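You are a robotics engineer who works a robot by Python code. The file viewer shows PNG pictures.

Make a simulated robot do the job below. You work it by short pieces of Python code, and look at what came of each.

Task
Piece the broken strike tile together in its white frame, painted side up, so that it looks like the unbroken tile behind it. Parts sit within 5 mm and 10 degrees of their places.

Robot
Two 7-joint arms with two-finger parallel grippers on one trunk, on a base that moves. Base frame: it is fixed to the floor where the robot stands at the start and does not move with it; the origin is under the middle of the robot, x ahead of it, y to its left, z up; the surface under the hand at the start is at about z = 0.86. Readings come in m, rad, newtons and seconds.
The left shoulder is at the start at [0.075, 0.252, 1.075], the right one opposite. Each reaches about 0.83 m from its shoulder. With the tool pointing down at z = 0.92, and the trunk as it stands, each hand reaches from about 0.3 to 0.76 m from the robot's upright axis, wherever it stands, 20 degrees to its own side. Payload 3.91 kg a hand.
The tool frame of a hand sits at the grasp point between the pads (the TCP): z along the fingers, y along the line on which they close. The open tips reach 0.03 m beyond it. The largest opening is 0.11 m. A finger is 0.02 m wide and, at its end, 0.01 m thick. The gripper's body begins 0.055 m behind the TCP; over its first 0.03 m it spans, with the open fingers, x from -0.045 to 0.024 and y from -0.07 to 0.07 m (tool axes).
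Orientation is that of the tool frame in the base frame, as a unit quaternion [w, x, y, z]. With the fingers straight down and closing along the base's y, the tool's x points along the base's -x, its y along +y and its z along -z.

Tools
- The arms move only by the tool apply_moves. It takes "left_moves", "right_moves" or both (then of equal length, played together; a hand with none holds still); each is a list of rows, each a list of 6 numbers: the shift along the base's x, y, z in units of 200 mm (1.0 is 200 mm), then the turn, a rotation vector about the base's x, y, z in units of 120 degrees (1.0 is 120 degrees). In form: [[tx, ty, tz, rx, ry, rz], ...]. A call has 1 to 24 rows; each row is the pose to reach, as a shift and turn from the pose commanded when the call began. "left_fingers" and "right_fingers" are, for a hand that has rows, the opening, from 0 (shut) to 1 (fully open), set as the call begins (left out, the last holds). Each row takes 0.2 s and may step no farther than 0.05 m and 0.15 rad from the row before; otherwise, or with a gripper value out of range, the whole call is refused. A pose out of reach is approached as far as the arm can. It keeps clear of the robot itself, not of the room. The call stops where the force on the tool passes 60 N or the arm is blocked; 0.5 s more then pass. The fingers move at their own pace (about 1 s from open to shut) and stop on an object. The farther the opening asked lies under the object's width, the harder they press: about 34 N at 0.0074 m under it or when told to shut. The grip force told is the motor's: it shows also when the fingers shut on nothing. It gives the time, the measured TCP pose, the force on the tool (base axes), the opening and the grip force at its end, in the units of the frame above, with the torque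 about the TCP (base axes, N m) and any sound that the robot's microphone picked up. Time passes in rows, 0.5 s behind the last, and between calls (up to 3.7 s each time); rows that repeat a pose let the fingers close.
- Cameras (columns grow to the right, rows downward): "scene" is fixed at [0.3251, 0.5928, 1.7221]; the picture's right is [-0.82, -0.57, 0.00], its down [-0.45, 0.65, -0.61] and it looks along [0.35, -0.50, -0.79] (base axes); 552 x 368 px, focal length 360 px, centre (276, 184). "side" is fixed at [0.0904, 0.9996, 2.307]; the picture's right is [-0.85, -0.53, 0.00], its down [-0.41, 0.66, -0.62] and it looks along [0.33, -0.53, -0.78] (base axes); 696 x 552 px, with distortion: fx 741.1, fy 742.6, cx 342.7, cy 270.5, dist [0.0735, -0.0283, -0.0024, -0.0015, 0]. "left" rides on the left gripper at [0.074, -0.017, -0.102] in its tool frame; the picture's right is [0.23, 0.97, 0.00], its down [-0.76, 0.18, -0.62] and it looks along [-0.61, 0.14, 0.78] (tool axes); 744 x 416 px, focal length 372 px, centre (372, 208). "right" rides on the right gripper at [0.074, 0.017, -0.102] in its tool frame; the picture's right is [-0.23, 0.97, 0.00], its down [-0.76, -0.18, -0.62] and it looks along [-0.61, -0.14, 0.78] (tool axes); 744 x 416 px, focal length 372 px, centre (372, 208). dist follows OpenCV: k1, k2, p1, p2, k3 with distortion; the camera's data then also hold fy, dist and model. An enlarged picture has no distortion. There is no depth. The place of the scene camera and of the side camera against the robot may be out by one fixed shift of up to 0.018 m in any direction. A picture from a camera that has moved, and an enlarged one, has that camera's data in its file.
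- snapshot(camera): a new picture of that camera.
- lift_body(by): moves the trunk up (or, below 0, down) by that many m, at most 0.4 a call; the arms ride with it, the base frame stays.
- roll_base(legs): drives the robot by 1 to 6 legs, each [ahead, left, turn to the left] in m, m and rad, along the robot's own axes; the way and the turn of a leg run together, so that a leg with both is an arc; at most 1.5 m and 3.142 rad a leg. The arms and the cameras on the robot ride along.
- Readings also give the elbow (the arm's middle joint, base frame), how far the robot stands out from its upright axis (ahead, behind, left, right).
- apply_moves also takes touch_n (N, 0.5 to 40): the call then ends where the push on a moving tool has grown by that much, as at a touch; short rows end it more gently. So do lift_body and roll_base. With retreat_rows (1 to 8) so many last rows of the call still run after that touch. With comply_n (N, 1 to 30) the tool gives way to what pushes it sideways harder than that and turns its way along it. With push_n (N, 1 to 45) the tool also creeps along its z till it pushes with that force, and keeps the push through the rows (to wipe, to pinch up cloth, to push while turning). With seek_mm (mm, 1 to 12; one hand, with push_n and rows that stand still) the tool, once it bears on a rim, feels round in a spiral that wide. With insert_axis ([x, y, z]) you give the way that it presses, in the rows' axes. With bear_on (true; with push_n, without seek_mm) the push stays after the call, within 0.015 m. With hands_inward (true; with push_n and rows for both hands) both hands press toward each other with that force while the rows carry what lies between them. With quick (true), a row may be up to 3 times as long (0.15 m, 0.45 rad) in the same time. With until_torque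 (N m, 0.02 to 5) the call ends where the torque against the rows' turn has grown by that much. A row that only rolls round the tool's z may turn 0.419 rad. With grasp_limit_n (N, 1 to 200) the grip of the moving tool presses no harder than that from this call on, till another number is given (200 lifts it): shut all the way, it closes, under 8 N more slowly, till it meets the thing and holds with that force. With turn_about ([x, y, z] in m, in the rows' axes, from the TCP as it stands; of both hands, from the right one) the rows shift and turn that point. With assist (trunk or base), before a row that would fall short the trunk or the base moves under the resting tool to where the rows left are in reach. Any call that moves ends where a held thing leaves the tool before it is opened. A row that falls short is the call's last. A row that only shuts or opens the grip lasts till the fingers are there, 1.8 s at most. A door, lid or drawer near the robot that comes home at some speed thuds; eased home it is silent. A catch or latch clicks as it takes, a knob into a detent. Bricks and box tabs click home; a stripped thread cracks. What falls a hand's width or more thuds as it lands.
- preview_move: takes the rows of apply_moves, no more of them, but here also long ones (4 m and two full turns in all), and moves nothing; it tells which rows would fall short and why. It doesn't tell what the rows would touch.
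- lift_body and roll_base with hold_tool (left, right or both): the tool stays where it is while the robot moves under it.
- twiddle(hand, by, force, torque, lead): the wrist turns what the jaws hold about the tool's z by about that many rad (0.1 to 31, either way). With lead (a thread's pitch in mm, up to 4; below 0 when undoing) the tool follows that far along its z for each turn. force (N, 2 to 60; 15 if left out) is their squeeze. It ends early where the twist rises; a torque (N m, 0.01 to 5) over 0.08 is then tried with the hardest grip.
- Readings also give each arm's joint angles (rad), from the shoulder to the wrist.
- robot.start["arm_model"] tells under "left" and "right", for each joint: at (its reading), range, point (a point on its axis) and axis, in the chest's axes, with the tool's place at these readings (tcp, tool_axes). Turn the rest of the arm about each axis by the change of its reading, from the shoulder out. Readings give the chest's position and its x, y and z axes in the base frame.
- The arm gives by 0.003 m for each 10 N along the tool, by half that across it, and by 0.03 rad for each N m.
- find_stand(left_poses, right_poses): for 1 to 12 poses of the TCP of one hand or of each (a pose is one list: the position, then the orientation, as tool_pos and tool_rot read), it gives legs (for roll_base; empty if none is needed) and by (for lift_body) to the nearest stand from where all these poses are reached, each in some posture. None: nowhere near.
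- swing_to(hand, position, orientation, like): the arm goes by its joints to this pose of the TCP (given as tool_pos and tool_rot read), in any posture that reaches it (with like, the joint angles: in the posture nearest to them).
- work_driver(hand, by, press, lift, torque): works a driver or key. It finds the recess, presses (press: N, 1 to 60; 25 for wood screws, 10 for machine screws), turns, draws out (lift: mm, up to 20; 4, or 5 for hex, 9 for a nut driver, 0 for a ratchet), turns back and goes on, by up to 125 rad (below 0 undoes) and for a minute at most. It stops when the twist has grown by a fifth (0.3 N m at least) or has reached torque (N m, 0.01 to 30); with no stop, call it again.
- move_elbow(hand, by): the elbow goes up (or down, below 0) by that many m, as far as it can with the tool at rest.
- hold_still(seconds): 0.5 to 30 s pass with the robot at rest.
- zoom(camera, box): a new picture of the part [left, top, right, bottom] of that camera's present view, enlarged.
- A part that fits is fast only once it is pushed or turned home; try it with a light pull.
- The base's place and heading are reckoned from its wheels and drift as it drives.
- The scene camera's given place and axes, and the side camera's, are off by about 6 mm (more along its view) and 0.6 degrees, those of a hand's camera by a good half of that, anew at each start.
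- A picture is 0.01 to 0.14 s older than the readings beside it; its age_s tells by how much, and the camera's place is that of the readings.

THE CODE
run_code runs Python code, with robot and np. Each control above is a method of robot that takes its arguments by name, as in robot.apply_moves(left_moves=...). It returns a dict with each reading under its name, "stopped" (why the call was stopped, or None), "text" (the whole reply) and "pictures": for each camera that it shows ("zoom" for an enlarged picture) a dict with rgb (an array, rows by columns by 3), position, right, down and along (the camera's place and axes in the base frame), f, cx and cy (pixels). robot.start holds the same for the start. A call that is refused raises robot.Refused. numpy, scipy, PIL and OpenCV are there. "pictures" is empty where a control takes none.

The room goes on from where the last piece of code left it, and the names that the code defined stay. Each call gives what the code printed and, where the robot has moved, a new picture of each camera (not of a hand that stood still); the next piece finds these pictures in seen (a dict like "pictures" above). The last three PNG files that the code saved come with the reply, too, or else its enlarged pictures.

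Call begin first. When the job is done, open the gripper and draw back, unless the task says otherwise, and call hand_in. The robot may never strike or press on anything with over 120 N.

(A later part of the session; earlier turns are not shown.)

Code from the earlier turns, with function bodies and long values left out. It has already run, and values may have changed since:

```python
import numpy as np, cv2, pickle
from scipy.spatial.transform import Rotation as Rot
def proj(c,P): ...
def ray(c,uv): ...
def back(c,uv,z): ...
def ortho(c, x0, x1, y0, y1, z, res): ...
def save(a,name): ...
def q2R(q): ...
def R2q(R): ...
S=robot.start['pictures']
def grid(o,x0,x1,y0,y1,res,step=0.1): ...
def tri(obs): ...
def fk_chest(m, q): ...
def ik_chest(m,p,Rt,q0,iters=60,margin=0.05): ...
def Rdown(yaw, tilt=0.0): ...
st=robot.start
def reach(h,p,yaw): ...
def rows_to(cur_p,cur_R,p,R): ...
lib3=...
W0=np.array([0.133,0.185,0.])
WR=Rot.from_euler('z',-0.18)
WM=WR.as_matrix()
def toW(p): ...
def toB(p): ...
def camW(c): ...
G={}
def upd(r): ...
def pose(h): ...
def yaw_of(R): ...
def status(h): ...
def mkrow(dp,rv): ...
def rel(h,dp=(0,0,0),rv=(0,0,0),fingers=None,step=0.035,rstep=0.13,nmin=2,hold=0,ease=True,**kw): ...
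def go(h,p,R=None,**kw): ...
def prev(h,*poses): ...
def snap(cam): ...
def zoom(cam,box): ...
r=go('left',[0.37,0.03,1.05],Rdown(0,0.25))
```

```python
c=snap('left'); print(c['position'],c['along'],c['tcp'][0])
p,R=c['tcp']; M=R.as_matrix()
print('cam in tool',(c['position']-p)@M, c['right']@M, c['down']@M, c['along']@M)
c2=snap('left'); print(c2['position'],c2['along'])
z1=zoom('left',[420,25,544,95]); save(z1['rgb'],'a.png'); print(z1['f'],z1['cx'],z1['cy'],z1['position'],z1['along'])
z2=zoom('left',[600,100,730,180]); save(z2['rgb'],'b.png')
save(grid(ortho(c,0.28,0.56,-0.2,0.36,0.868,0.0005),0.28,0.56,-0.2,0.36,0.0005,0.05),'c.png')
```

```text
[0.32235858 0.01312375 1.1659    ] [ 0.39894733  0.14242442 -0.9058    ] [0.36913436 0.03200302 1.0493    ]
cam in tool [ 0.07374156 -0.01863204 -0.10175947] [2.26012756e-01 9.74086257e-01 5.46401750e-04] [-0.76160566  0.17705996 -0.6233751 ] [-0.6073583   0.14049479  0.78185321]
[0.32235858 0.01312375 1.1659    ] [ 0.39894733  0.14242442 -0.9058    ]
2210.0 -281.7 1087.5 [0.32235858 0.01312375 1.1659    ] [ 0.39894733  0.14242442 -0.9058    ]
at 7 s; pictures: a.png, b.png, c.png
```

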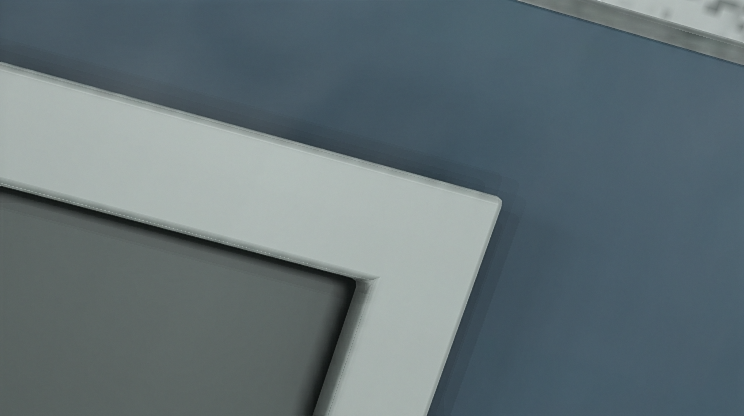

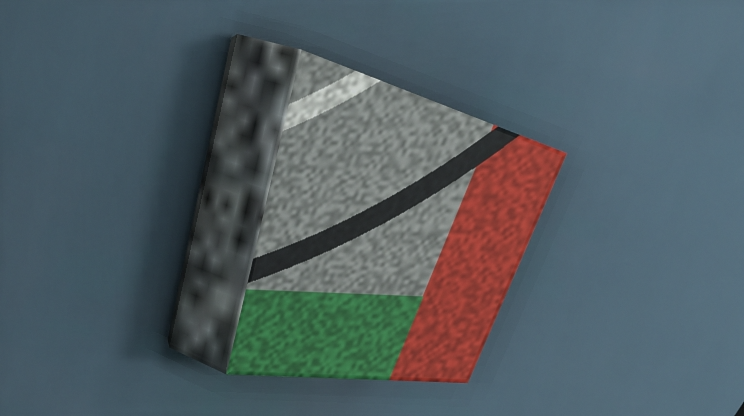

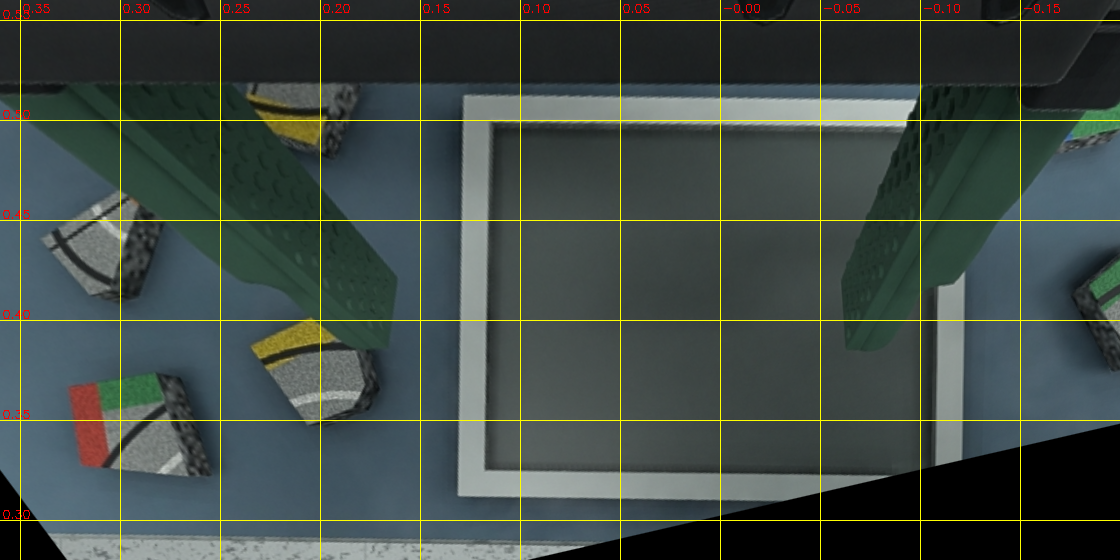

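```python
PB={1:(0.535,0.41),2:(0.548,0.312),3:(0.632,0.405),4:(0.692,0.293),5:(0.715,0.398),6:(0.81,0.38),7:(0.822,0.265),8:(0.915,0.322),9:(0.917,0.21),10:(0.742,0.152),11:(0.74,0.058),12:(0.62,-0.085),13:(0.705,-0.108),14:(0.548,-0.198),15:(0.705,-0.26),16:(0.805,-0.177),17:(0.80,-0.263),18:(0.885,-0.172)}
ZT=0.874
PW={k:toW([v[0],v[1],ZT]) for k,v in PB.items()}
cr=snap('right')
PW[19]=back(cr,np.array([497,15.]),ZT); PW[20]=back(cr,np.array([331,18.]),ZT)
for k in PW: print(k,np.round(PW[k],3))
OCC={}
m=np.zeros((416,744),np.uint8)
cv2.fillPoly(m,[np.array([(0,262),(25,240),(55,207),(80,207),(155,126),(185,122),(208,92),(238,96),(238,150),(186,236),(530,292),(490,195),(510,157),(532,160),(555,200),(575,208),(635,305),(660,310),(720,416),(0,416)])],1); OCC['left']=m
m=np.zeros((416,744),np.uint8)
cv2.fillPoly(m,[np.array([(20,416),(88,303),(115,296),(172,205),(195,195),(218,155),(240,152),(259,192),(218,292),(582,232),(520,145),(521,90),(550,86),(578,118),(606,120),(695,208),(720,210),(744,240),(744,416)])],1); OCC['right']=m
def visible(c,P,rad=0.032,occ=True):
    a=np.linspace(0,2*np.pi,24); Q=np.asarray(P)+np.stack([rad*np.cos(a),rad*np.sin(a),0*a],1)
    if ((Q-c['position'])@c['along']).min()<0.03: return None
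    uv=proj(c,np.r_[Q,Q-[0,0,0.014]])
    if uv.min()<1 or uv[:,0].max()>742 or uv[:,1].max()>414: return None
    if occ and OCC[c['name']][uv[:,1].astype(int),uv[:,0].astype(int)].any(): return None
    return uv
def zoom_at(c,P,rad=0.04):
    a=np.linspace(0,2*np.pi,24); Q=np.asarray(P)+np.stack([rad*np.cos(a),rad*np.sin(a),0*a],1)
    uv=proj(c,Q); H,W=c['rgb'].shape[:2]
    lo=np.maximum(uv.min(0),0); hi=np.minimum(uv.max(0),[W,H])
    return zoom(c['name'],[lo[0],lo[1],hi[0],hi[1]])
VIEWS=[]
FC={'fa':(0.318,0.124),'fb':(0.505,0.122),'fc':(0.503,-0.115),'fd':(0.316,-0.114)}
def survey(h,ids=None):
    c=snap(h); v={'cam':c,'z':{},'q':G[h+'_joint angles']}
    for k,P in PW.items():
        if (ids is None or k in ids) and np.linalg.norm(P-c['position'])<0.48 and visible(c,P,0.028) is not None: v['z'][k]=zoom_at(c,P)
    for k,P in FC.items():
        P=np.r_[P,0.868]
        if np.linalg.norm(P-c['position'])<0.48 and visible(c,P,0.015) is not None: v['z'][k]=zoom_at(c,P)
    VIEWS.append(v); p,R=c['tcp']
    print(len(VIEWS)-1,list(v['z']),'cam in tool',np.round((c['position']-p)@R.as_matrix(),4))
    return v
survey('left')
for p,yaw,tl in [([0.38,0.22,1.05],0,0.3),([0.46,0.26,1.04],0,0.35),([0.56,0.27,1.05],0,0.35),([0.62,0.24,1.06],0,0.3)]:
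    t=prev('left',(p,Rdown(yaw,tl)))
    if 'every' not in t: print(t); continue
    go('left',p,Rdown(yaw,tl)); print(status('left')); survey('left')
save(np.zeros((4,4,3)),'a.png')
```

```text
1 [0.355 0.293 0.874]
2 [0.386 0.199 0.874]
3 [0.452 0.306 0.874]
4 [0.531 0.206 0.874]
5 [0.534 0.314 0.874]
6 [0.631 0.313 0.874]
7 [0.664 0.202 0.874]
8 [0.745 0.275 0.874]
9 [0.767 0.165 0.874]
10 [0.605 0.077 0.874]
11 [ 0.62  -0.016  0.874]
12 [ 0.527 -0.178  0.874]
13 [ 0.615 -0.186  0.874]
14 [ 0.477 -0.303  0.874]
15 [ 0.642 -0.335  0.874]
16 [ 0.726 -0.236  0.874]
17 [ 0.736 -0.321  0.874]
18 [ 0.804 -0.217  0.874]
19 [ 0.407 -0.204  0.874]
20 [ 0.381 -0.326  0.874]
0 [1, 'fa'] cam in tool [ 0.0737 -0.0186 -0.1018]
left p=[0.3808 0.2194 1.0512] yaw=-0.0 z=[-0.302 -0.001] F=[-0.4, 1.0, 0.1] w=0.1101 gf=0.0 q=[ 2.44  0.87 -1.47  2.    2.21 -1.89  1.26] elb=[0.3  0.48 1.16] stop=None
1 [1, 2, 3] cam in tool [ 0.0734 -0.0181 -0.1005]
left p=[0.4603 0.2593 1.0397] yaw=-0.0 z=[-0.338 -0.001] F=[0.6, -0.2, 0.0] w=0.1101 gf=0.1 q=[ 2.52  0.82 -1.7   1.68  2.14 -1.92  0.94] elb=[0.31 0.47 1.17] stop=None
2 [3, 4, 5] cam in tool [ 0.0729 -0.0189 -0.1021]
left p=[0.5589 0.2694 1.0501] yaw=0.1 z=[-0.34   0.001] F=[0.3, 0.5, -0.2] w=0.1101 gf=0.0 q=[ 2.55  0.57 -1.87  1.15  2.11 -1.96  0.6 ] elb=[0.35 0.41 1.19] stop=None
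3 [4, 5, 6] cam in tool [ 0.0733 -0.018  -0.1021]
left p=[0.6197 0.2398 1.0586] yaw=0.2 z=[-0.303 -0.004] F=[0.4, 0.1, 0.4] w=0.1101 gf=0.1 q=[ 2.48  0.29 -1.85  0.66  2.03 -2.02  0.39] elb=[0.39 0.32 1.18] stop=None
4 [6, 7, 10] cam in tool [ 0.0727 -0.0182 -0.1029]
at 13 s; pictures: scene, left, side
```

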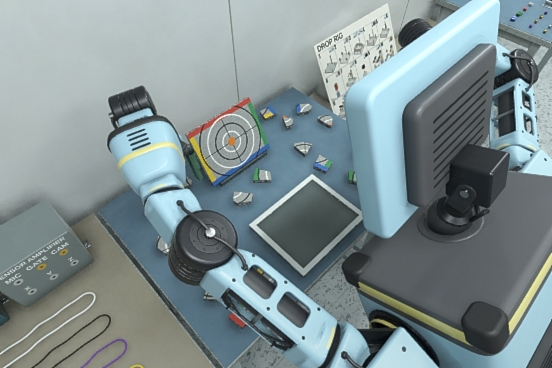

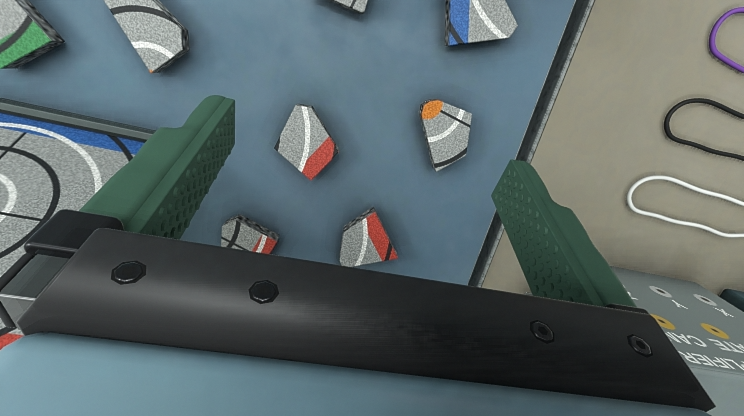

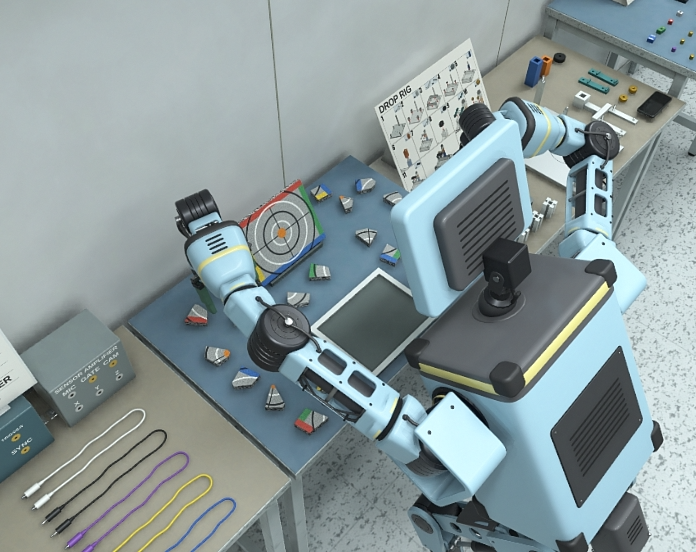

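```python
def views(h,L):
    for p,yaw,tl in L:
        t=prev(h,(p,Rdown(yaw,tl)))
        if 'every' not in t: print(p,yaw,t); continue
        r=go(h,p,Rdown(yaw,tl)); print(status(h)); survey(h)
        if r['stopped']: break
views('left',[([0.66,0.22,1.05],0,0.05),([0.55,0.03,1.05],0,0.3),([0.50,0.0,1.05],0,-0.2)])
```

```text
left p=[0.6624 0.221  1.0508] yaw=-0.1 z=[-0.044  0.002] F=[0.1, 0.8, 0.8] w=0.1101 gf=0.1 q=[ 2.48  0.3  -1.84  0.75  1.94 -1.76  0.43] elb=[0.38 0.32 1.18] stop=None
5 [7, 8, 9] cam in tool [ 0.0748 -0.0193 -0.101 ]
left p=[0.5465 0.0282 1.0498] yaw=-0.2 z=[-0.296  0.007] F=[-0.7, 0.0, 0.0] w=0.1101 gf=0.0 q=[ 2.51  0.07 -1.78  0.97  2.22 -1.84  0.91] elb=[0.39 0.24 1.19] stop=None
6 [4, 5, 10, 11, 13, 'fb'] cam in tool [ 0.0726 -0.0181 -0.1025]
left p=[0.502  0.0014 1.051 ] yaw=0.0 z=[ 0.198 -0.006] F=[0.4, 0.8, -0.1] w=0.1101 gf=0.1 q=[ 2.68  0.22 -1.78  1.6   1.93 -1.43  1.32] elb=[0.36 0.29 1.25] stop=None
7 [4, 6, 9, 10, 11, 13, 'fb'] cam in tool [ 0.0734 -0.0183 -0.1018]
at 18 s; pictures: scene, left, side, 094_zoom.png, 095_zoom.png, 096_zoom.png
```

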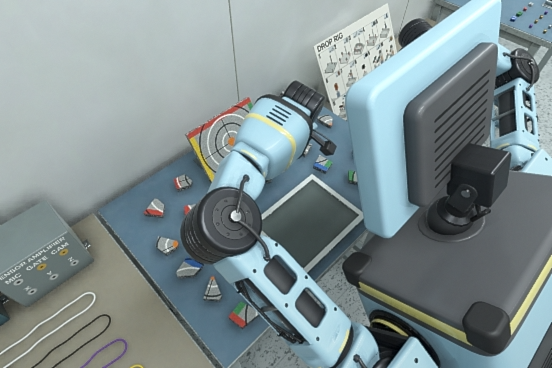

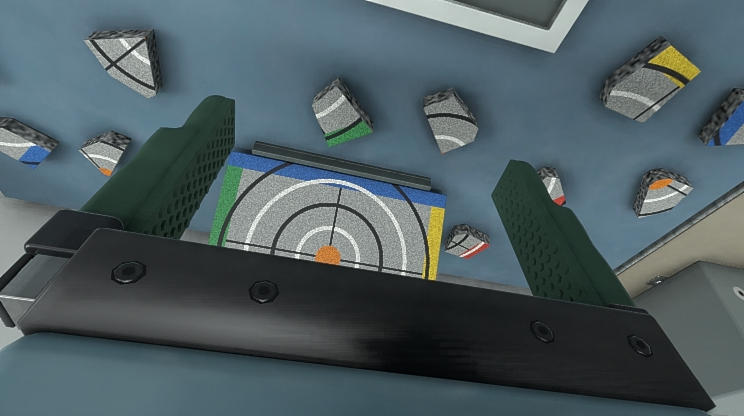

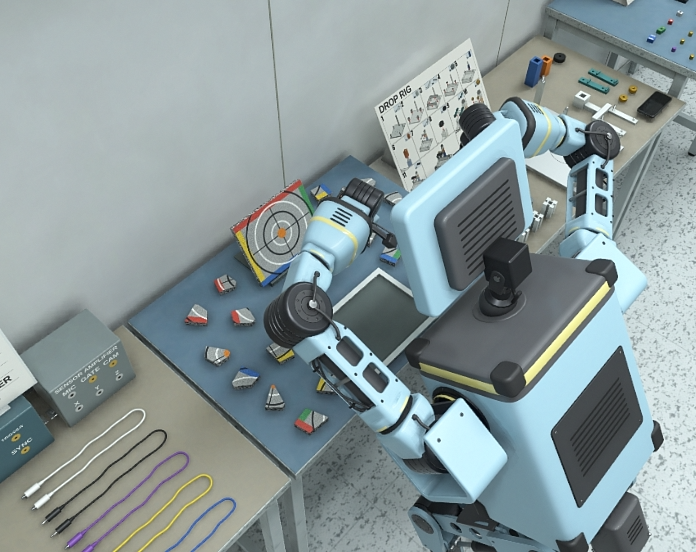

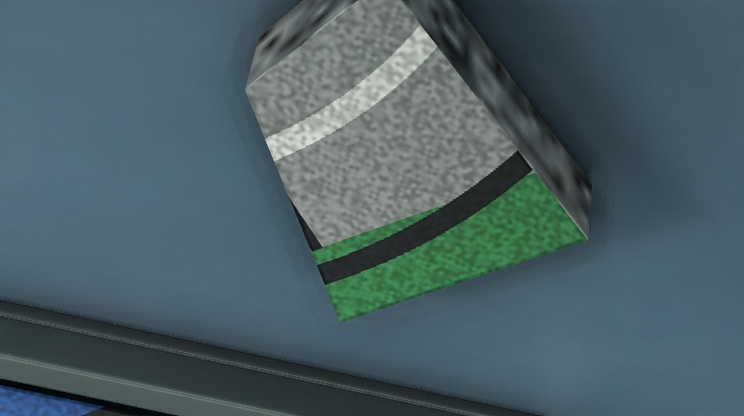

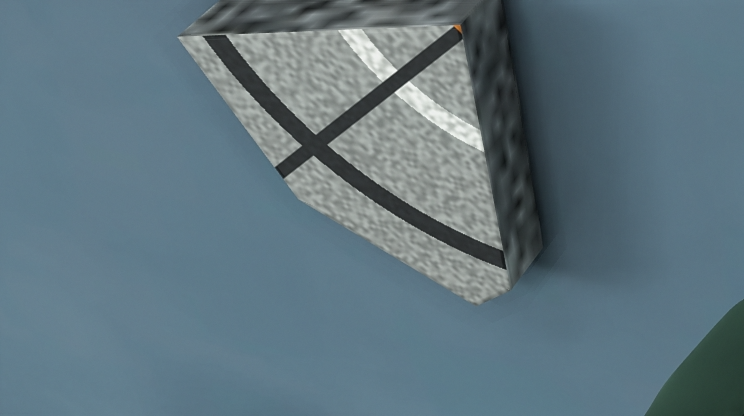

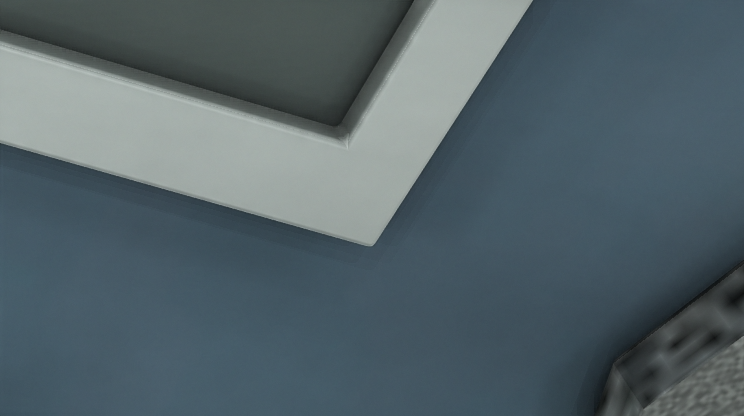

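```python
views('left',[([0.50,0.01,1.07],0,-0.55)])
c=snap('left')
def sheet(ims,n):
    h,w=ims[0].shape[:2]; R_=(len(ims)+n-1)//n; o=np.zeros((R_*h,n*w,3),np.uint8)
    for i,im in enumerate(ims): o[i//n*h:i//n*h+h,i%n*w:i%n*w+w]=im
    return o
def opatch(c,P,z,half=0.045,res=0.0005):
    return ortho(c,P[0]-half,P[0]+half,P[1]-half,P[1]+half,z,res)
ims=[]
for k in PW:
    for i,v in enumerate(VIEWS):
        if k in v['z']:
            im=opatch(v['z'][k],PW[k],ZT); cv2.putText(im,'%s v%d'%(k,i),(3,14),0,0.5,(255,255,0)); ims.append(im)
save(sheet(ims,8),'a.png'); save(c['rgb'],'b.png'); save(np.zeros((4,4,3)),'c.png')
```

```text
left p=[0.5003 0.0107 1.0685] yaw=-0.1 z=[0.52  0.002] F=[-0.3, -0.5, 0.1] w=0.1101 gf=0.1 q=[ 2.65  0.29 -1.66  1.85  1.53 -1.49  1.56] elb=[0.36 0.32 1.24] stop=None
8 [6, 7, 16] cam in tool [ 0.0743 -0.0192 -0.1025]
at 19 s; pictures: scene, left, side, a.png, b.png
```

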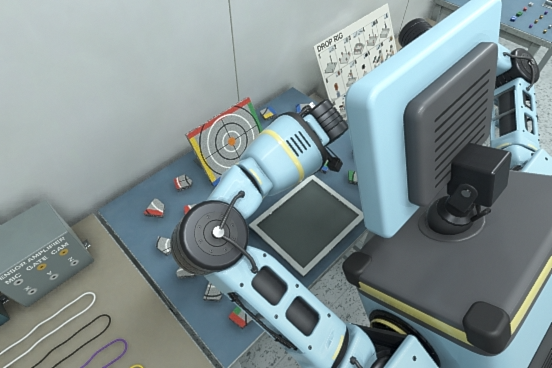

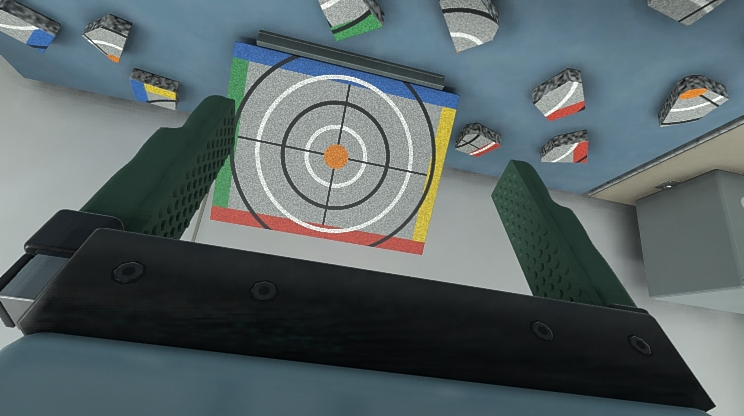

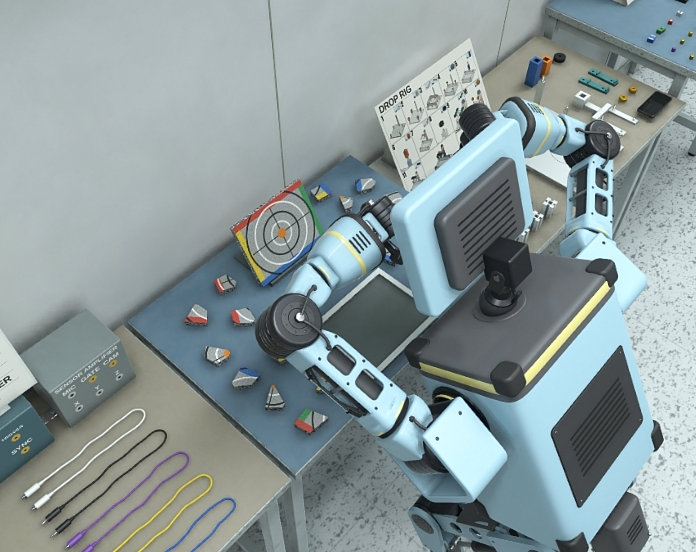

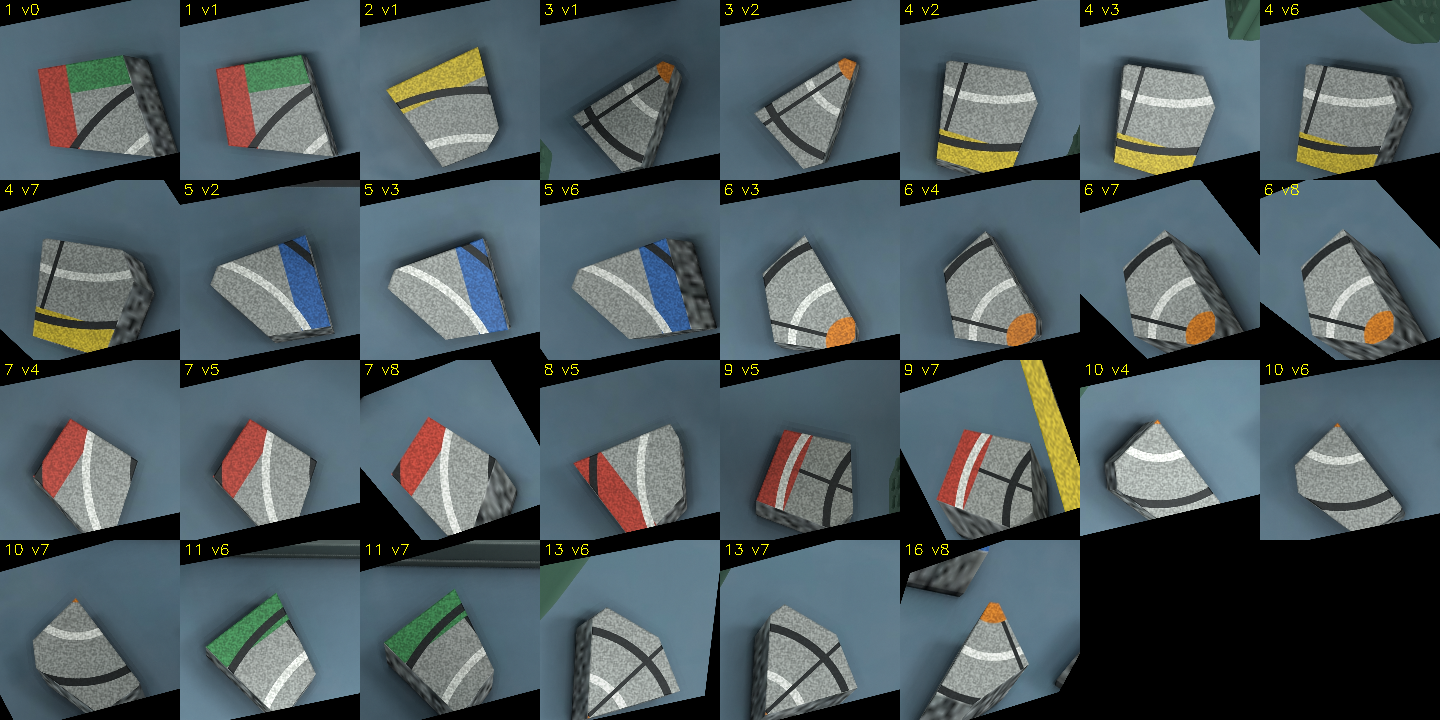

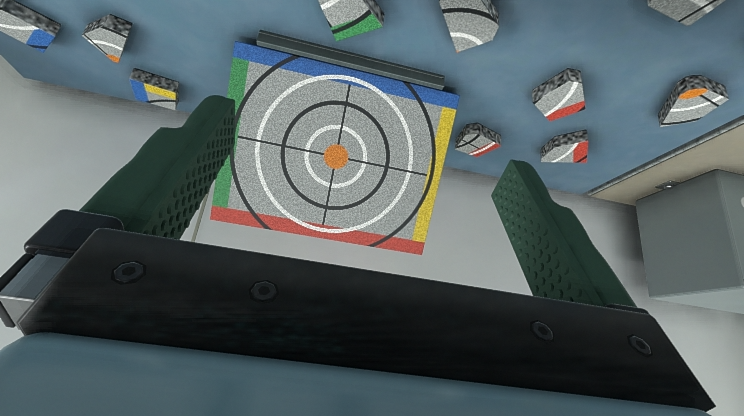

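```python
REF=[zoom('left',[190,30,480,265])]
for b in [[215,30,360,150],[330,50,475,170],[195,130,340,245],[310,145,455,265]]:
    REF.append(zoom('left',b))
REFC=c
for k in range(1,19): PW[k]=PW[k]+np.array([-0.011,-0.003,0])
save(REF[0]['rgb'],'a.png'); save(sheet([x['rgb'] for x in REF[1:]],2),'b.png'); save(np.zeros((4,4,3)),'c.png')
```

```text
at 19 s; pictures: a.png, b.png
```

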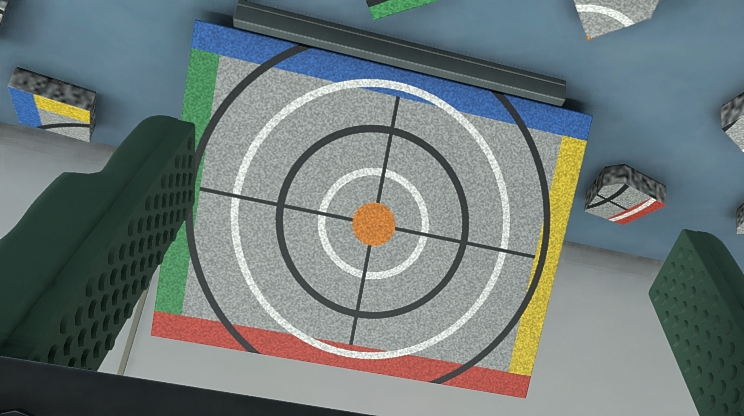

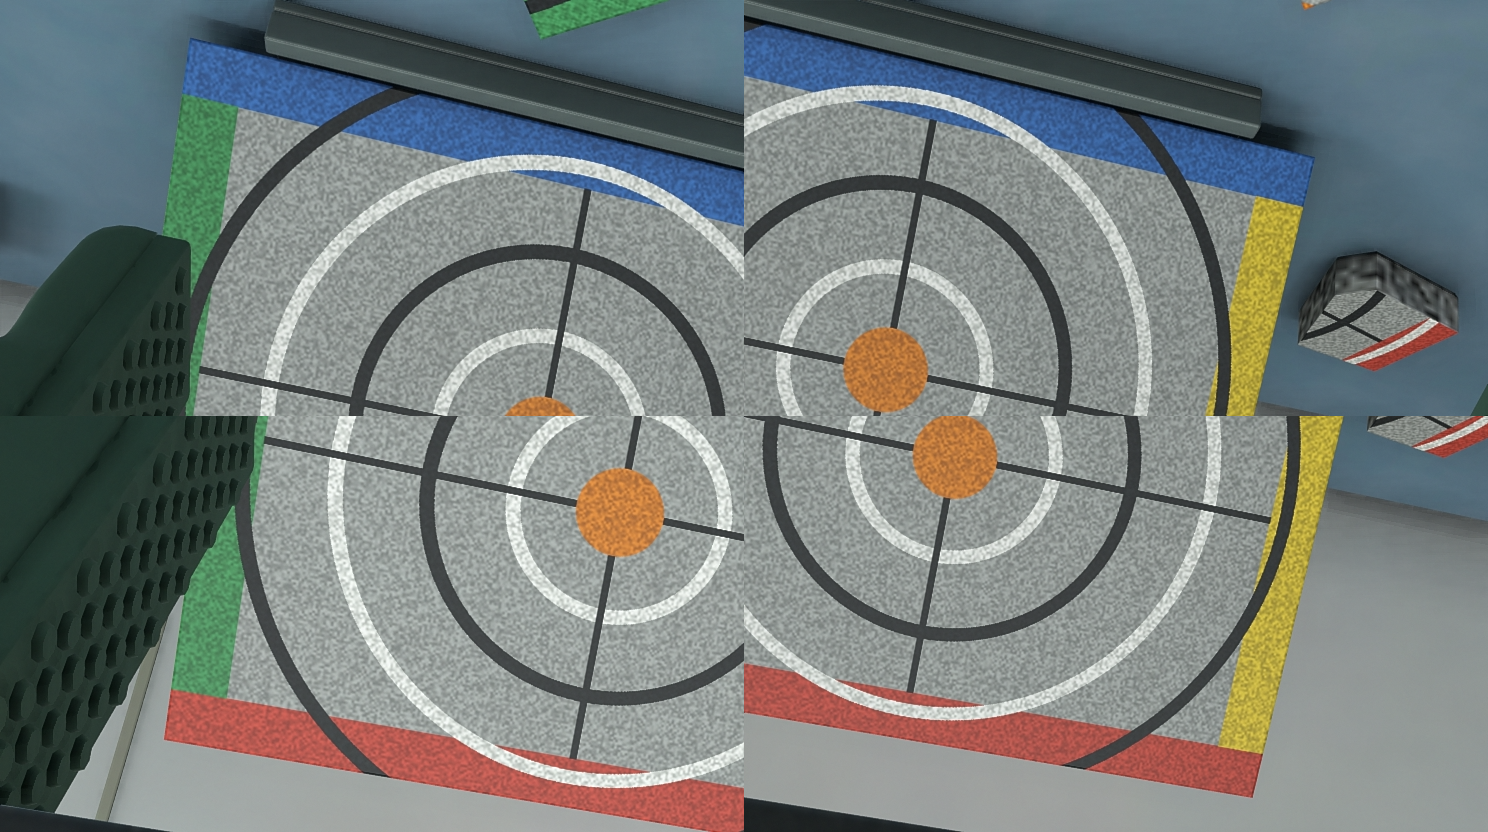

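```python
lib4=r'''
def yaw_un(h):
    y=yaw_of(pose(h)[1]); g=G[h+'_joint angles'][6]-(1.1 if h=='left' else -2.1)
    return y+2*np.pi*np.round((g-y)/(2*np.pi))
def follow(h,way,fingers=None,**kw):
    # way: absolute poses, the first is the present one
    i=0; r=None
    while i<len(way)-1:
        p0,R0=way[i]; rows=[]; j=i
        while j<len(way)-1 and len(rows)<24:
            rv=(way[j+1][1]*R0.inv()).as_rotvec()
            if np.linalg.norm(rv)>2.95: break
            rows.append(mkrow(way[j+1][0]-p0,rv)); j+=1
        a={h+'_moves':rows}
        if fingers is not None: a[h+'_fingers']=float(fingers)
        r=upd(robot.apply_moves(**a,**kw)); i=j
        if r['stopped']: print('STOPPED',r['stopped']); break
    return r
def path(h,p,yaw,tilt=0.,step=0.035,rstep=0.13,start=None):
    p0,R0=pose(h) if start is None else start; y0=yaw_un(h); p=np.asarray(p,float)
    e0=(Rdown(y0).inv()*R0).as_rotvec(); e1=(Rdown(yaw).inv()*Rdown(yaw,tilt)).as_rotvec()
    m=max(np.linalg.norm(p-p0)/step,np.hypot(yaw-y0,np.linalg.norm(e1-e0))/rstep)
    n=max(2,int(np.ceil(m))+(2 if m>1 else 0)); w=np.ones(n)
    if n>=4: w[0]=w[-1]=0.35; w[1]=w[-2]=0.75
    s=np.r_[0,np.cumsum(w)/w.sum()]
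    return [(p0+(p-p0)*t,Rdown(y0+(yaw-y0)*t)*Rot.from_rotvec(e0+(e1-e0)*t)) for t in s]
def check(h,way):
    # preview with up to 24 rows
    p0,R0=way[0]; y=[0.]
    idx=np.unique(np.round(np.linspace(1,len(way)-1,min(len(way)-1,12))).astype(int))
    rows=[]; last=np.zeros(3)
    for j in range(1,len(way)):
        rv=(way[j][1]*R0.inv()).as_rotvec(); a=np.linalg.norm(rv)
        if a>1e-6 and np.linalg.norm(rv-last)>2: rv=rv/a*(a-2*np.pi)
        last=rv
        if j in idx: rows.append(mkrow(way[j][0]-p0,rv))
    return robot.preview_move(**{h+'_moves':rows})['text']
def goy(h,p,yaw,tilt=0.,fingers=None,chk=True,step=0.035,rstep=0.13,**kw):
    way=path(h,p,yaw,tilt,step,rstep)
    if chk:
        t=check(h,way)
        if 'every row' not in t: raise RuntimeError(t)
    r=follow(h,way,fingers,**kw)
    if r['stopped']: raise RuntimeError(r['stopped'])
    return r
'''
open('lib4.py','w').write(lib4); exec(lib4)
def zoom_at(c,P,rad=0.046):
    a=np.linspace(0,2*np.pi,24); Q=np.asarray(P)+np.stack([rad*np.cos(a),rad*np.sin(a),0*a],1)
    uv=proj(c,Q); H,W=c['rgb'].shape[:2]
    lo=np.maximum(uv.min(0),0); hi=np.minimum(uv.max(0),[W,H])
    return zoom(c['name'],[lo[0],lo[1],hi[0],hi[1]])
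def views(h,L):
    for p,yaw,tl in L:
        try: goy(h,p,yaw,tl)
        except RuntimeError as e: print(p,yaw,e); continue
        print(status(h)); survey(h)
views('left',[([0.55,0.04,1.03],0,0.2),([0.60,0.16,1.03],0,0.2),([0.67,0.22,1.02],0,0.0),([0.52,0.22,1.0],1.2,0.1),([0.48,0.25,1.0],0,0.1),([0.48,0.27,1.0],-1.5,0.1),([0.50,0.25,1.0],-3.1,0.0),([0.44,0.24,1.0],-3.1,0.3)])
save(np.zeros((4,4,3)),'c.png')
```

```text
left p=[0.5495 0.0383 1.0295] yaw=0.2 z=[-0.194 -0.002] F=[0.2, 0.5, -0.7] w=0.1101 gf=0.2 q=[ 2.41  0.17 -1.62  1.14  2.   -1.8   1.02] elb=[0.39 0.28 1.17] stop=None
9 [4, 10, 'fb'] cam in tool [ 0.0739 -0.0172 -0.1023]
left p=[0.5994 0.1603 1.0301] yaw=0.1 z=[-0.202  0.003] F=[-0.2, -1.0, 0.1] w=0.1101 gf=0.0 q=[ 2.41  0.34 -1.67  1.02  1.94 -1.87  0.72] elb=[0.38 0.33 1.17] stop=None
10 [7, 11] cam in tool [ 0.0739 -0.0182 -0.1023]
left p=[0.6707 0.2215 1.0209] yaw=-0.4 z=[-0.004 -0.   ] F=[0.5, -0.1, -0.3] w=0.1101 gf=0.1 q=[ 2.38  0.34 -1.68  0.8   1.76 -1.74  0.46] elb=[0.39 0.33 1.16] stop=None
11 [8] cam in tool [ 0.0725 -0.0192 -0.1018]
left p=[0.5217 0.2177 0.9999] yaw=69.1 z=[-0.035 -0.086] F=[-0.5, 0.1, 0.2] w=0.1101 gf=0.1 q=[ 2.47  0.78 -1.73  1.71  1.91 -1.58  2.13] elb=[0.32 0.46 1.16] stop=None
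12 [1, 4, 5] cam in tool [ 0.0737 -0.0159 -0.1012]
left p=[0.4784 0.2517 1.0004] yaw=-0.1 z=[-0.1   -0.005] F=[-0.1, -0.1, -0.5] w=0.1101 gf=0.1 q=[ 2.44  0.88 -1.65  1.83  1.9  -1.74  0.97] elb=[0.3  0.49 1.15] stop=None
13 [4, 5, 'fb'] cam in tool [ 0.0727 -0.0171 -0.1016]
left p=[0.4804 0.2701 0.9996] yaw=-86.0 z=[-0.003  0.101] F=[0.5, 0.1, -0.2] w=0.1101 gf=0.0 q=[ 2.39  0.91 -1.55  1.9   1.75 -1.82 -0.5 ] elb=[0.3  0.49 1.13] stop=None
14 [4, 6, 8] cam in tool [ 0.074  -0.0173 -0.1025]
left p=[0.5    0.2494 1.0003] yaw=-177.6 z=[-0.002 -0.   ] F=[0.1, 0.7, 0.2] w=0.1101 gf=0.1 q=[ 2.29  0.86 -1.45  1.82  1.74 -1.78 -2.11] elb=[0.31 0.48 1.12] stop=None
15 [2, 4, 'fb'] cam in tool [ 0.0753 -0.0161 -0.1008]
left p=[0.4401 0.2403 1.0001] yaw=-177.4 z=[0.301 0.01 ] F=[0.5, 0.5, 0.3] w=0.1101 gf=0.1 q=[ 2.35  1.03 -1.44  2.27  1.58 -1.66 -1.86] elb=[0.27 0.52 1.12] stop=None
16 [2, 'fb'] cam in tool [ 0.0733 -0.0168 -0.1027]
at 38 s; pictures: scene, left, side
```

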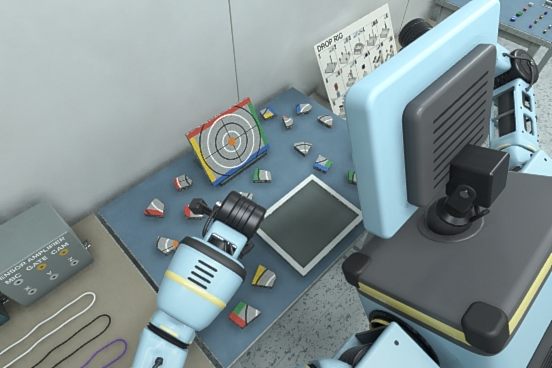

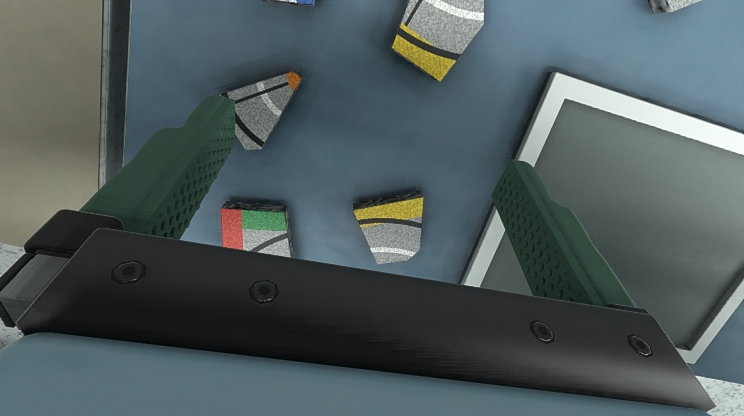

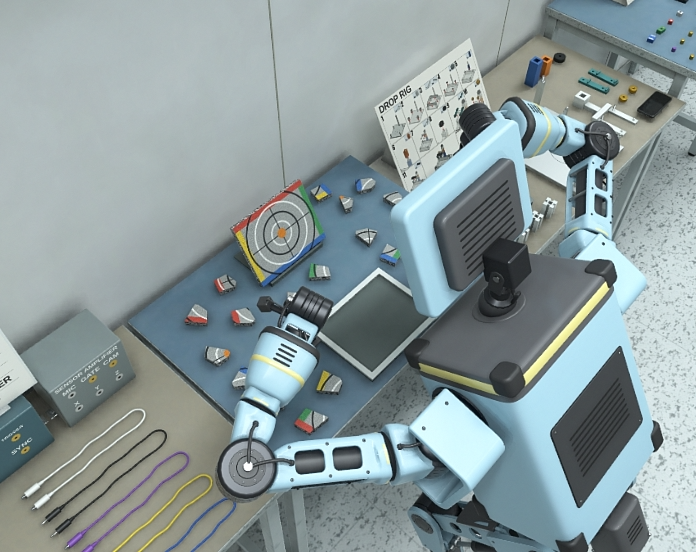

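```python
goy('left',[0.42,0.30,1.05],-0.5,0)
sc,sd=camW(S['scene']),camW(S['side'])
print('board top-left',tri([(sc,(314,47)),(sd,(374,106))]))
print('board top-right',tri([(sc,(388,4)),(sd,(470,38))]))
print('tile TL',tri([(sc,(186,135)),(sd,(232,226))]))
print('tile TR',tri([(sc,(249,98)),(sd,(299,180))]))
print('tile BL',tri([(sc,(214,185)),(sd,(265,286))]))
print('tile BR',tri([(sc,(269,148)),(sd,(326,238))]))
print(status('right'))
```

```text
board top-left (array([ 0.7834542 , -0.4033784 ,  1.06295618]), [array([0.4, 0. ]), array([-0.4, -0. ])])
board top-right (array([ 0.77096281, -0.80252177,  1.06804506]), [array([0.7, 0.3]), array([-0.8, -0.4])])
tile TL (array([0.73273707, 0.13945924, 1.08201334]), [array([ 0.2, -0.7]), array([-0.2,  0.8])])
tile TR (array([ 0.71956167, -0.06094103,  1.08860584]), [array([ 0., -0.]), array([0., 0.])])
tile BL (array([0.62293884, 0.15589774, 0.98446051]), [array([0.1, 1.3]), array([-0.1, -1.5])])
tile BR (array([0.57434484, 0.00484282, 1.05125813]), [array([ 0.1, -0.1]), array([-0.1,  0.1])])
right p=[ 0.4012 -0.3     1.078 ] yaw=0.3 z=[0.002 0.004] F=[-0.1, 0.3, -0.4] w=0.1098 gf=0.2 q=[ 2.49  1.08 -1.38  2.05 -1.15  1.94 -2.08] elb=[ 0.24 -0.54  1.15] stop=None
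at 43 s; pictures: scene, left, side
```

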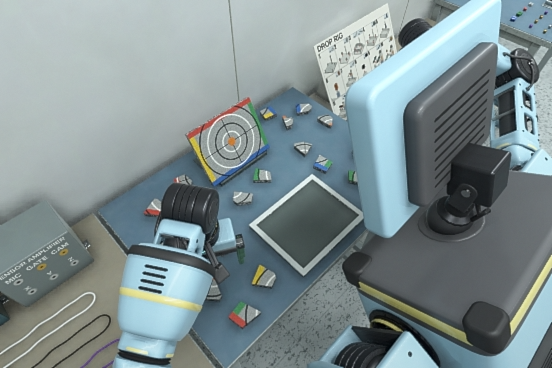

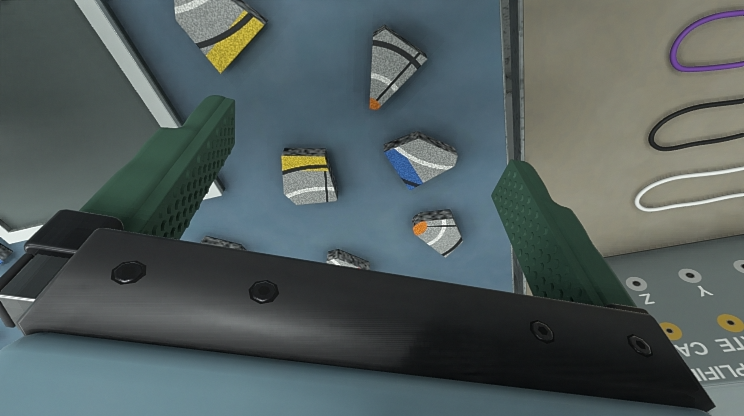

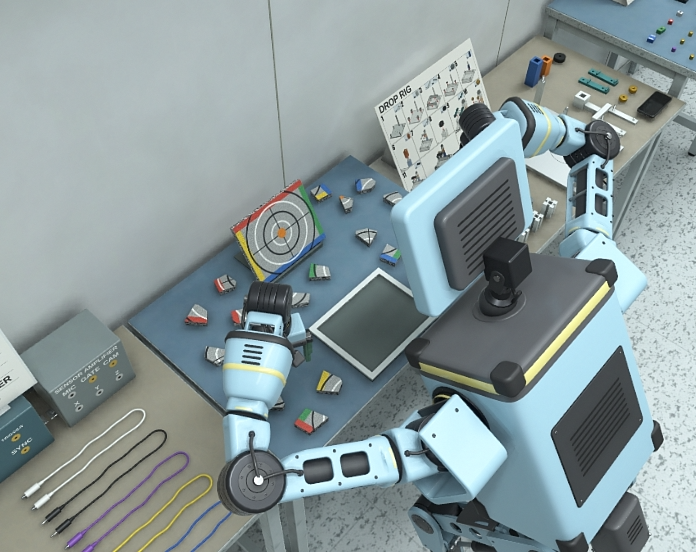

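```python
print('tile TL',tri([(REFC,(422,254)),(sd,(233,228))]))
print('tile TR',tri([(REFC,(211,219)),(sd,(301,183))]))
print('tile BL',tri([(REFC,(460,95)),(sd,(265,286))]))
print('tile BR',tri([(REFC,(236,42)),(sd,(326,238))]))
print('board foot',back(cr,np.array([[322,213.],[66,256]]),0.865))
views('right',[([0.38,-0.30,1.05],0,0.3),([0.42,-0.22,1.05],0,0.3),([0.50,-0.22,1.05],0,0.3),([0.58,-0.28,1.05],0,0.25),([0.65,-0.27,1.04],0,0.05)])
save(np.zeros((4,4,3)),'c.png')
```

```text
tile TL (array([0.77334169, 0.10946023, 1.01650326]), [array([-3.1,  2.3]), array([-0.3,  1.8])])
tile TR (array([ 0.76432421, -0.1106245 ,  1.01448689]), [array([ 1.5, -0.5]), array([ 0.4, -0.5])])
tile BL (array([0.68184079, 0.10890516, 0.87236041]), [array([-3.9,  4.7]), array([0.6, 2.3])])
tile BR (array([ 0.69103854, -0.11576203,  0.85729534]), [array([-1.5,  0.9]), array([-0.1,  0.6])])
board foot [[ 0.56725272 -0.39249855  0.865     ]
 [ 0.56195705 -0.71286938  0.865     ]]
right p=[ 0.3802 -0.2986  1.051 ] yaw=-0.2 z=[-0.297 -0.008] F=[0.1, 0.8, 0.1] w=0.1098 gf=0.0 q=[ 2.47  1.05 -1.51  2.   -0.98  1.99 -2.06] elb=[ 0.25 -0.53  1.14] stop=None
17 [14, 20] cam in tool [ 0.0757  0.0172 -0.1012]
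right p=[ 0.4179 -0.2203  1.0482] yaw=-0.2 z=[-0.3    0.005] F=[-0.4, 0.0, 0.6] w=0.1098 gf=0.0 q=[ 2.51  0.8  -1.6   1.85 -0.96  1.87 -2.  ] elb=[ 0.31 -0.47  1.17] stop=None
18 [14, 19, 20] cam in tool [ 0.0735  0.0175 -0.101 ]
right p=[ 0.5012 -0.2202  1.0511] yaw=0.2 z=[-0.296 -0.001] F=[-0.5, 0.7, 1.2] w=0.1098 gf=0.2 q=[ 2.51  0.64 -1.68  1.49 -1.03  1.91 -2.23] elb=[ 0.34 -0.43  1.18] stop=None
19 [12, 14] cam in tool [ 0.0751  0.0177 -0.1017]
right p=[ 0.5794 -0.2806  1.0519] yaw=0.2 z=[-0.246  0.003] F=[0.0, 0.7, 0.0] w=0.1098 gf=0.0 q=[ 2.51  0.56 -1.77  1.1  -1.15  1.94 -2.58] elb=[ 0.35 -0.41  1.18] stop=None
20 [15] cam in tool [ 0.0728  0.0179 -0.1003]
right p=[ 0.65   -0.2684  1.0399] yaw=-0.1 z=[-0.05  -0.006] F=[0.0, 0.0, 0.4] w=0.1098 gf=0.0 q=[ 2.46  0.43 -1.78  0.87 -1.27  1.76 -2.71] elb=[ 0.37 -0.37  1.17] stop=None
21 [15, 16, 17, 18] cam in tool [ 0.0748  0.0173 -0.1001]
at 50 s; pictures: scene, right, side
```

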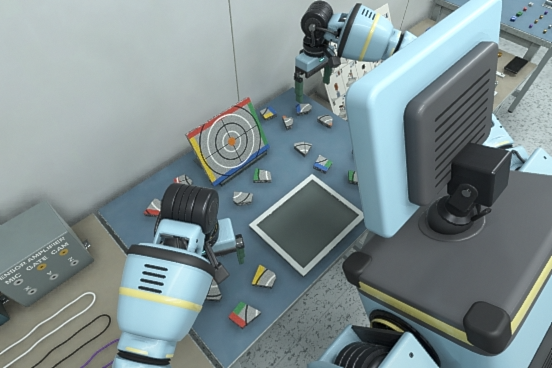

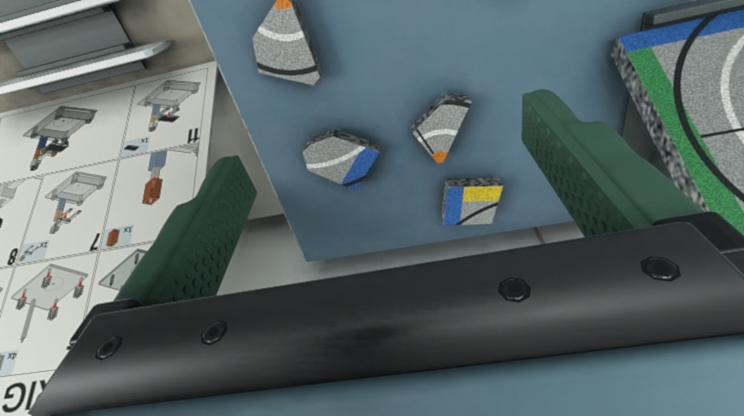

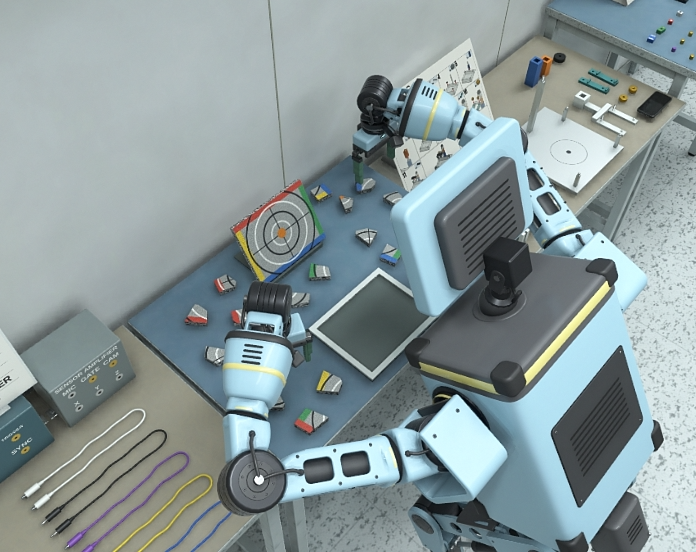

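```python
def hit_y(c,uv,y):
    d=ray(c,np.array(uv,float)); return c['position']+d*(y-c['position'][1])/d[1]
print(hit_y(sd,(374,106),-0.392),hit_y(sc,(314,47),-0.392))
c=snap('right'); print(back(c,np.array([215,62.]),0.865), hit_y(c,(205,200),-0.392), hit_y(c,(208,150),-0.392))
views('right',[([0.58,-0.2,1.04],0,0.25),([0.52,-0.2,1.0],0,0.1),([0.50,-0.2,1.0],1.5,0.1),([0.46,-0.22,1.0],3.1,0.1),([0.50,-0.24,1.02],3.1,0.0),([0.48,-0.2,1.02],4.3,0.1),([0.45,-0.22,1.02],2.0,0.1),([0.42,-0.14,1.03],0.6,0.2)])
save(np.zeros((4,4,3)),'c.png')
```

```text
[ 0.77267966 -0.392       1.07548576] [ 0.77593051 -0.392       1.07137486]
[ 0.62327958 -0.38220021  0.865     ] [ 0.68923297 -0.392       0.94470125] [ 0.66855974 -0.392       0.91291119]
right p=[ 0.5797 -0.1996  1.0396] yaw=-0.3 z=[-0.244  0.008] F=[-0.3, 0.5, 0.2] w=0.1098 gf=0.0 q=[ 2.49  0.43 -1.77  1.12 -1.09  1.87 -2.44] elb=[ 0.37 -0.37  1.18] stop=None
22 [13] cam in tool [ 0.0755  0.017  -0.1009]
right p=[ 0.5199 -0.2025  0.9988] yaw=-0.0 z=[-0.1   -0.005] F=[0.5, -1.1, -0.7] w=0.1098 gf=0.2 q=[ 2.5   0.65 -1.77  1.63 -1.19  1.66 -2.19] elb=[ 0.34 -0.44  1.17] stop=None
23 [12, 13] cam in tool [ 0.0745  0.0182 -0.1019]
[0.5, -0.2, 1.0] 1.5 right hand would fall short: row 9, 10, 11, 12 (row 9: joint 6, 7 at its end (1 is at the shoulder); short by 0.001 m and 0.14 rad; another posture of the arm reaches the last pose; with assist the robot looks for a place from which the rows are in reach)
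[0.46, -0.22, 1.0] 3.1 right hand would fall short: row 5, 6, 7, 8, 9, 10, 11, 12 (row 5: joint 6, 7 at its end (1 is at the shoulder); short by 0.003 m and 0.175 rad; another posture of the arm reaches the last pose; with assist the robot looks for a place from which the rows are in reach)
[0.5, -0.24, 1.02] 3.1 right hand would fall short: row 5, 6, 7, 8, 9, 10, 11, 12 (row 5: joint 6, 7 at its end (1 is at the shoulder); short by 0.003 m and 0.244 rad; another posture of the arm reaches the last pose; with assist the robot looks for a place from which the rows are in reach)
[0.48, -0.2, 1.02] 4.3 right hand would fall short: row 4, 5, 6, 7, 8, 9, 10, 11, 12 (row 4: joint 6, 7 at its end (1 is at the shoulder); short by 0.003 m and 0.314 rad; another posture of the arm reaches the last pose; with assist the robot looks for a place from which the rows are in reach)
[0.45, -0.22, 1.02] 2.0 right hand would fall short: row 7, 8, 9, 10, 11, 12 (row 7: joint 6, 7 at its end (1 is at the shoulder); short by 0.003 m and 0.105 rad; another posture of the arm reaches the last pose; with assist the robot looks for a place from which the rows are in reach)
right p=[ 0.4204 -0.1381  1.0314] yaw=34.2 z=[-0.165 -0.111] F=[0.2, -0.8, 0.8] w=0.1098 gf=0.1 q=[ 2.54  0.56 -1.65  1.88 -1.05  1.76 -2.42] elb=[ 0.34 -0.41  1.19] stop=None
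24 [14, 15, 'fc'] cam in tool [ 0.0739  0.017  -0.1021]
at 54 s; pictures: scene, right, side
```

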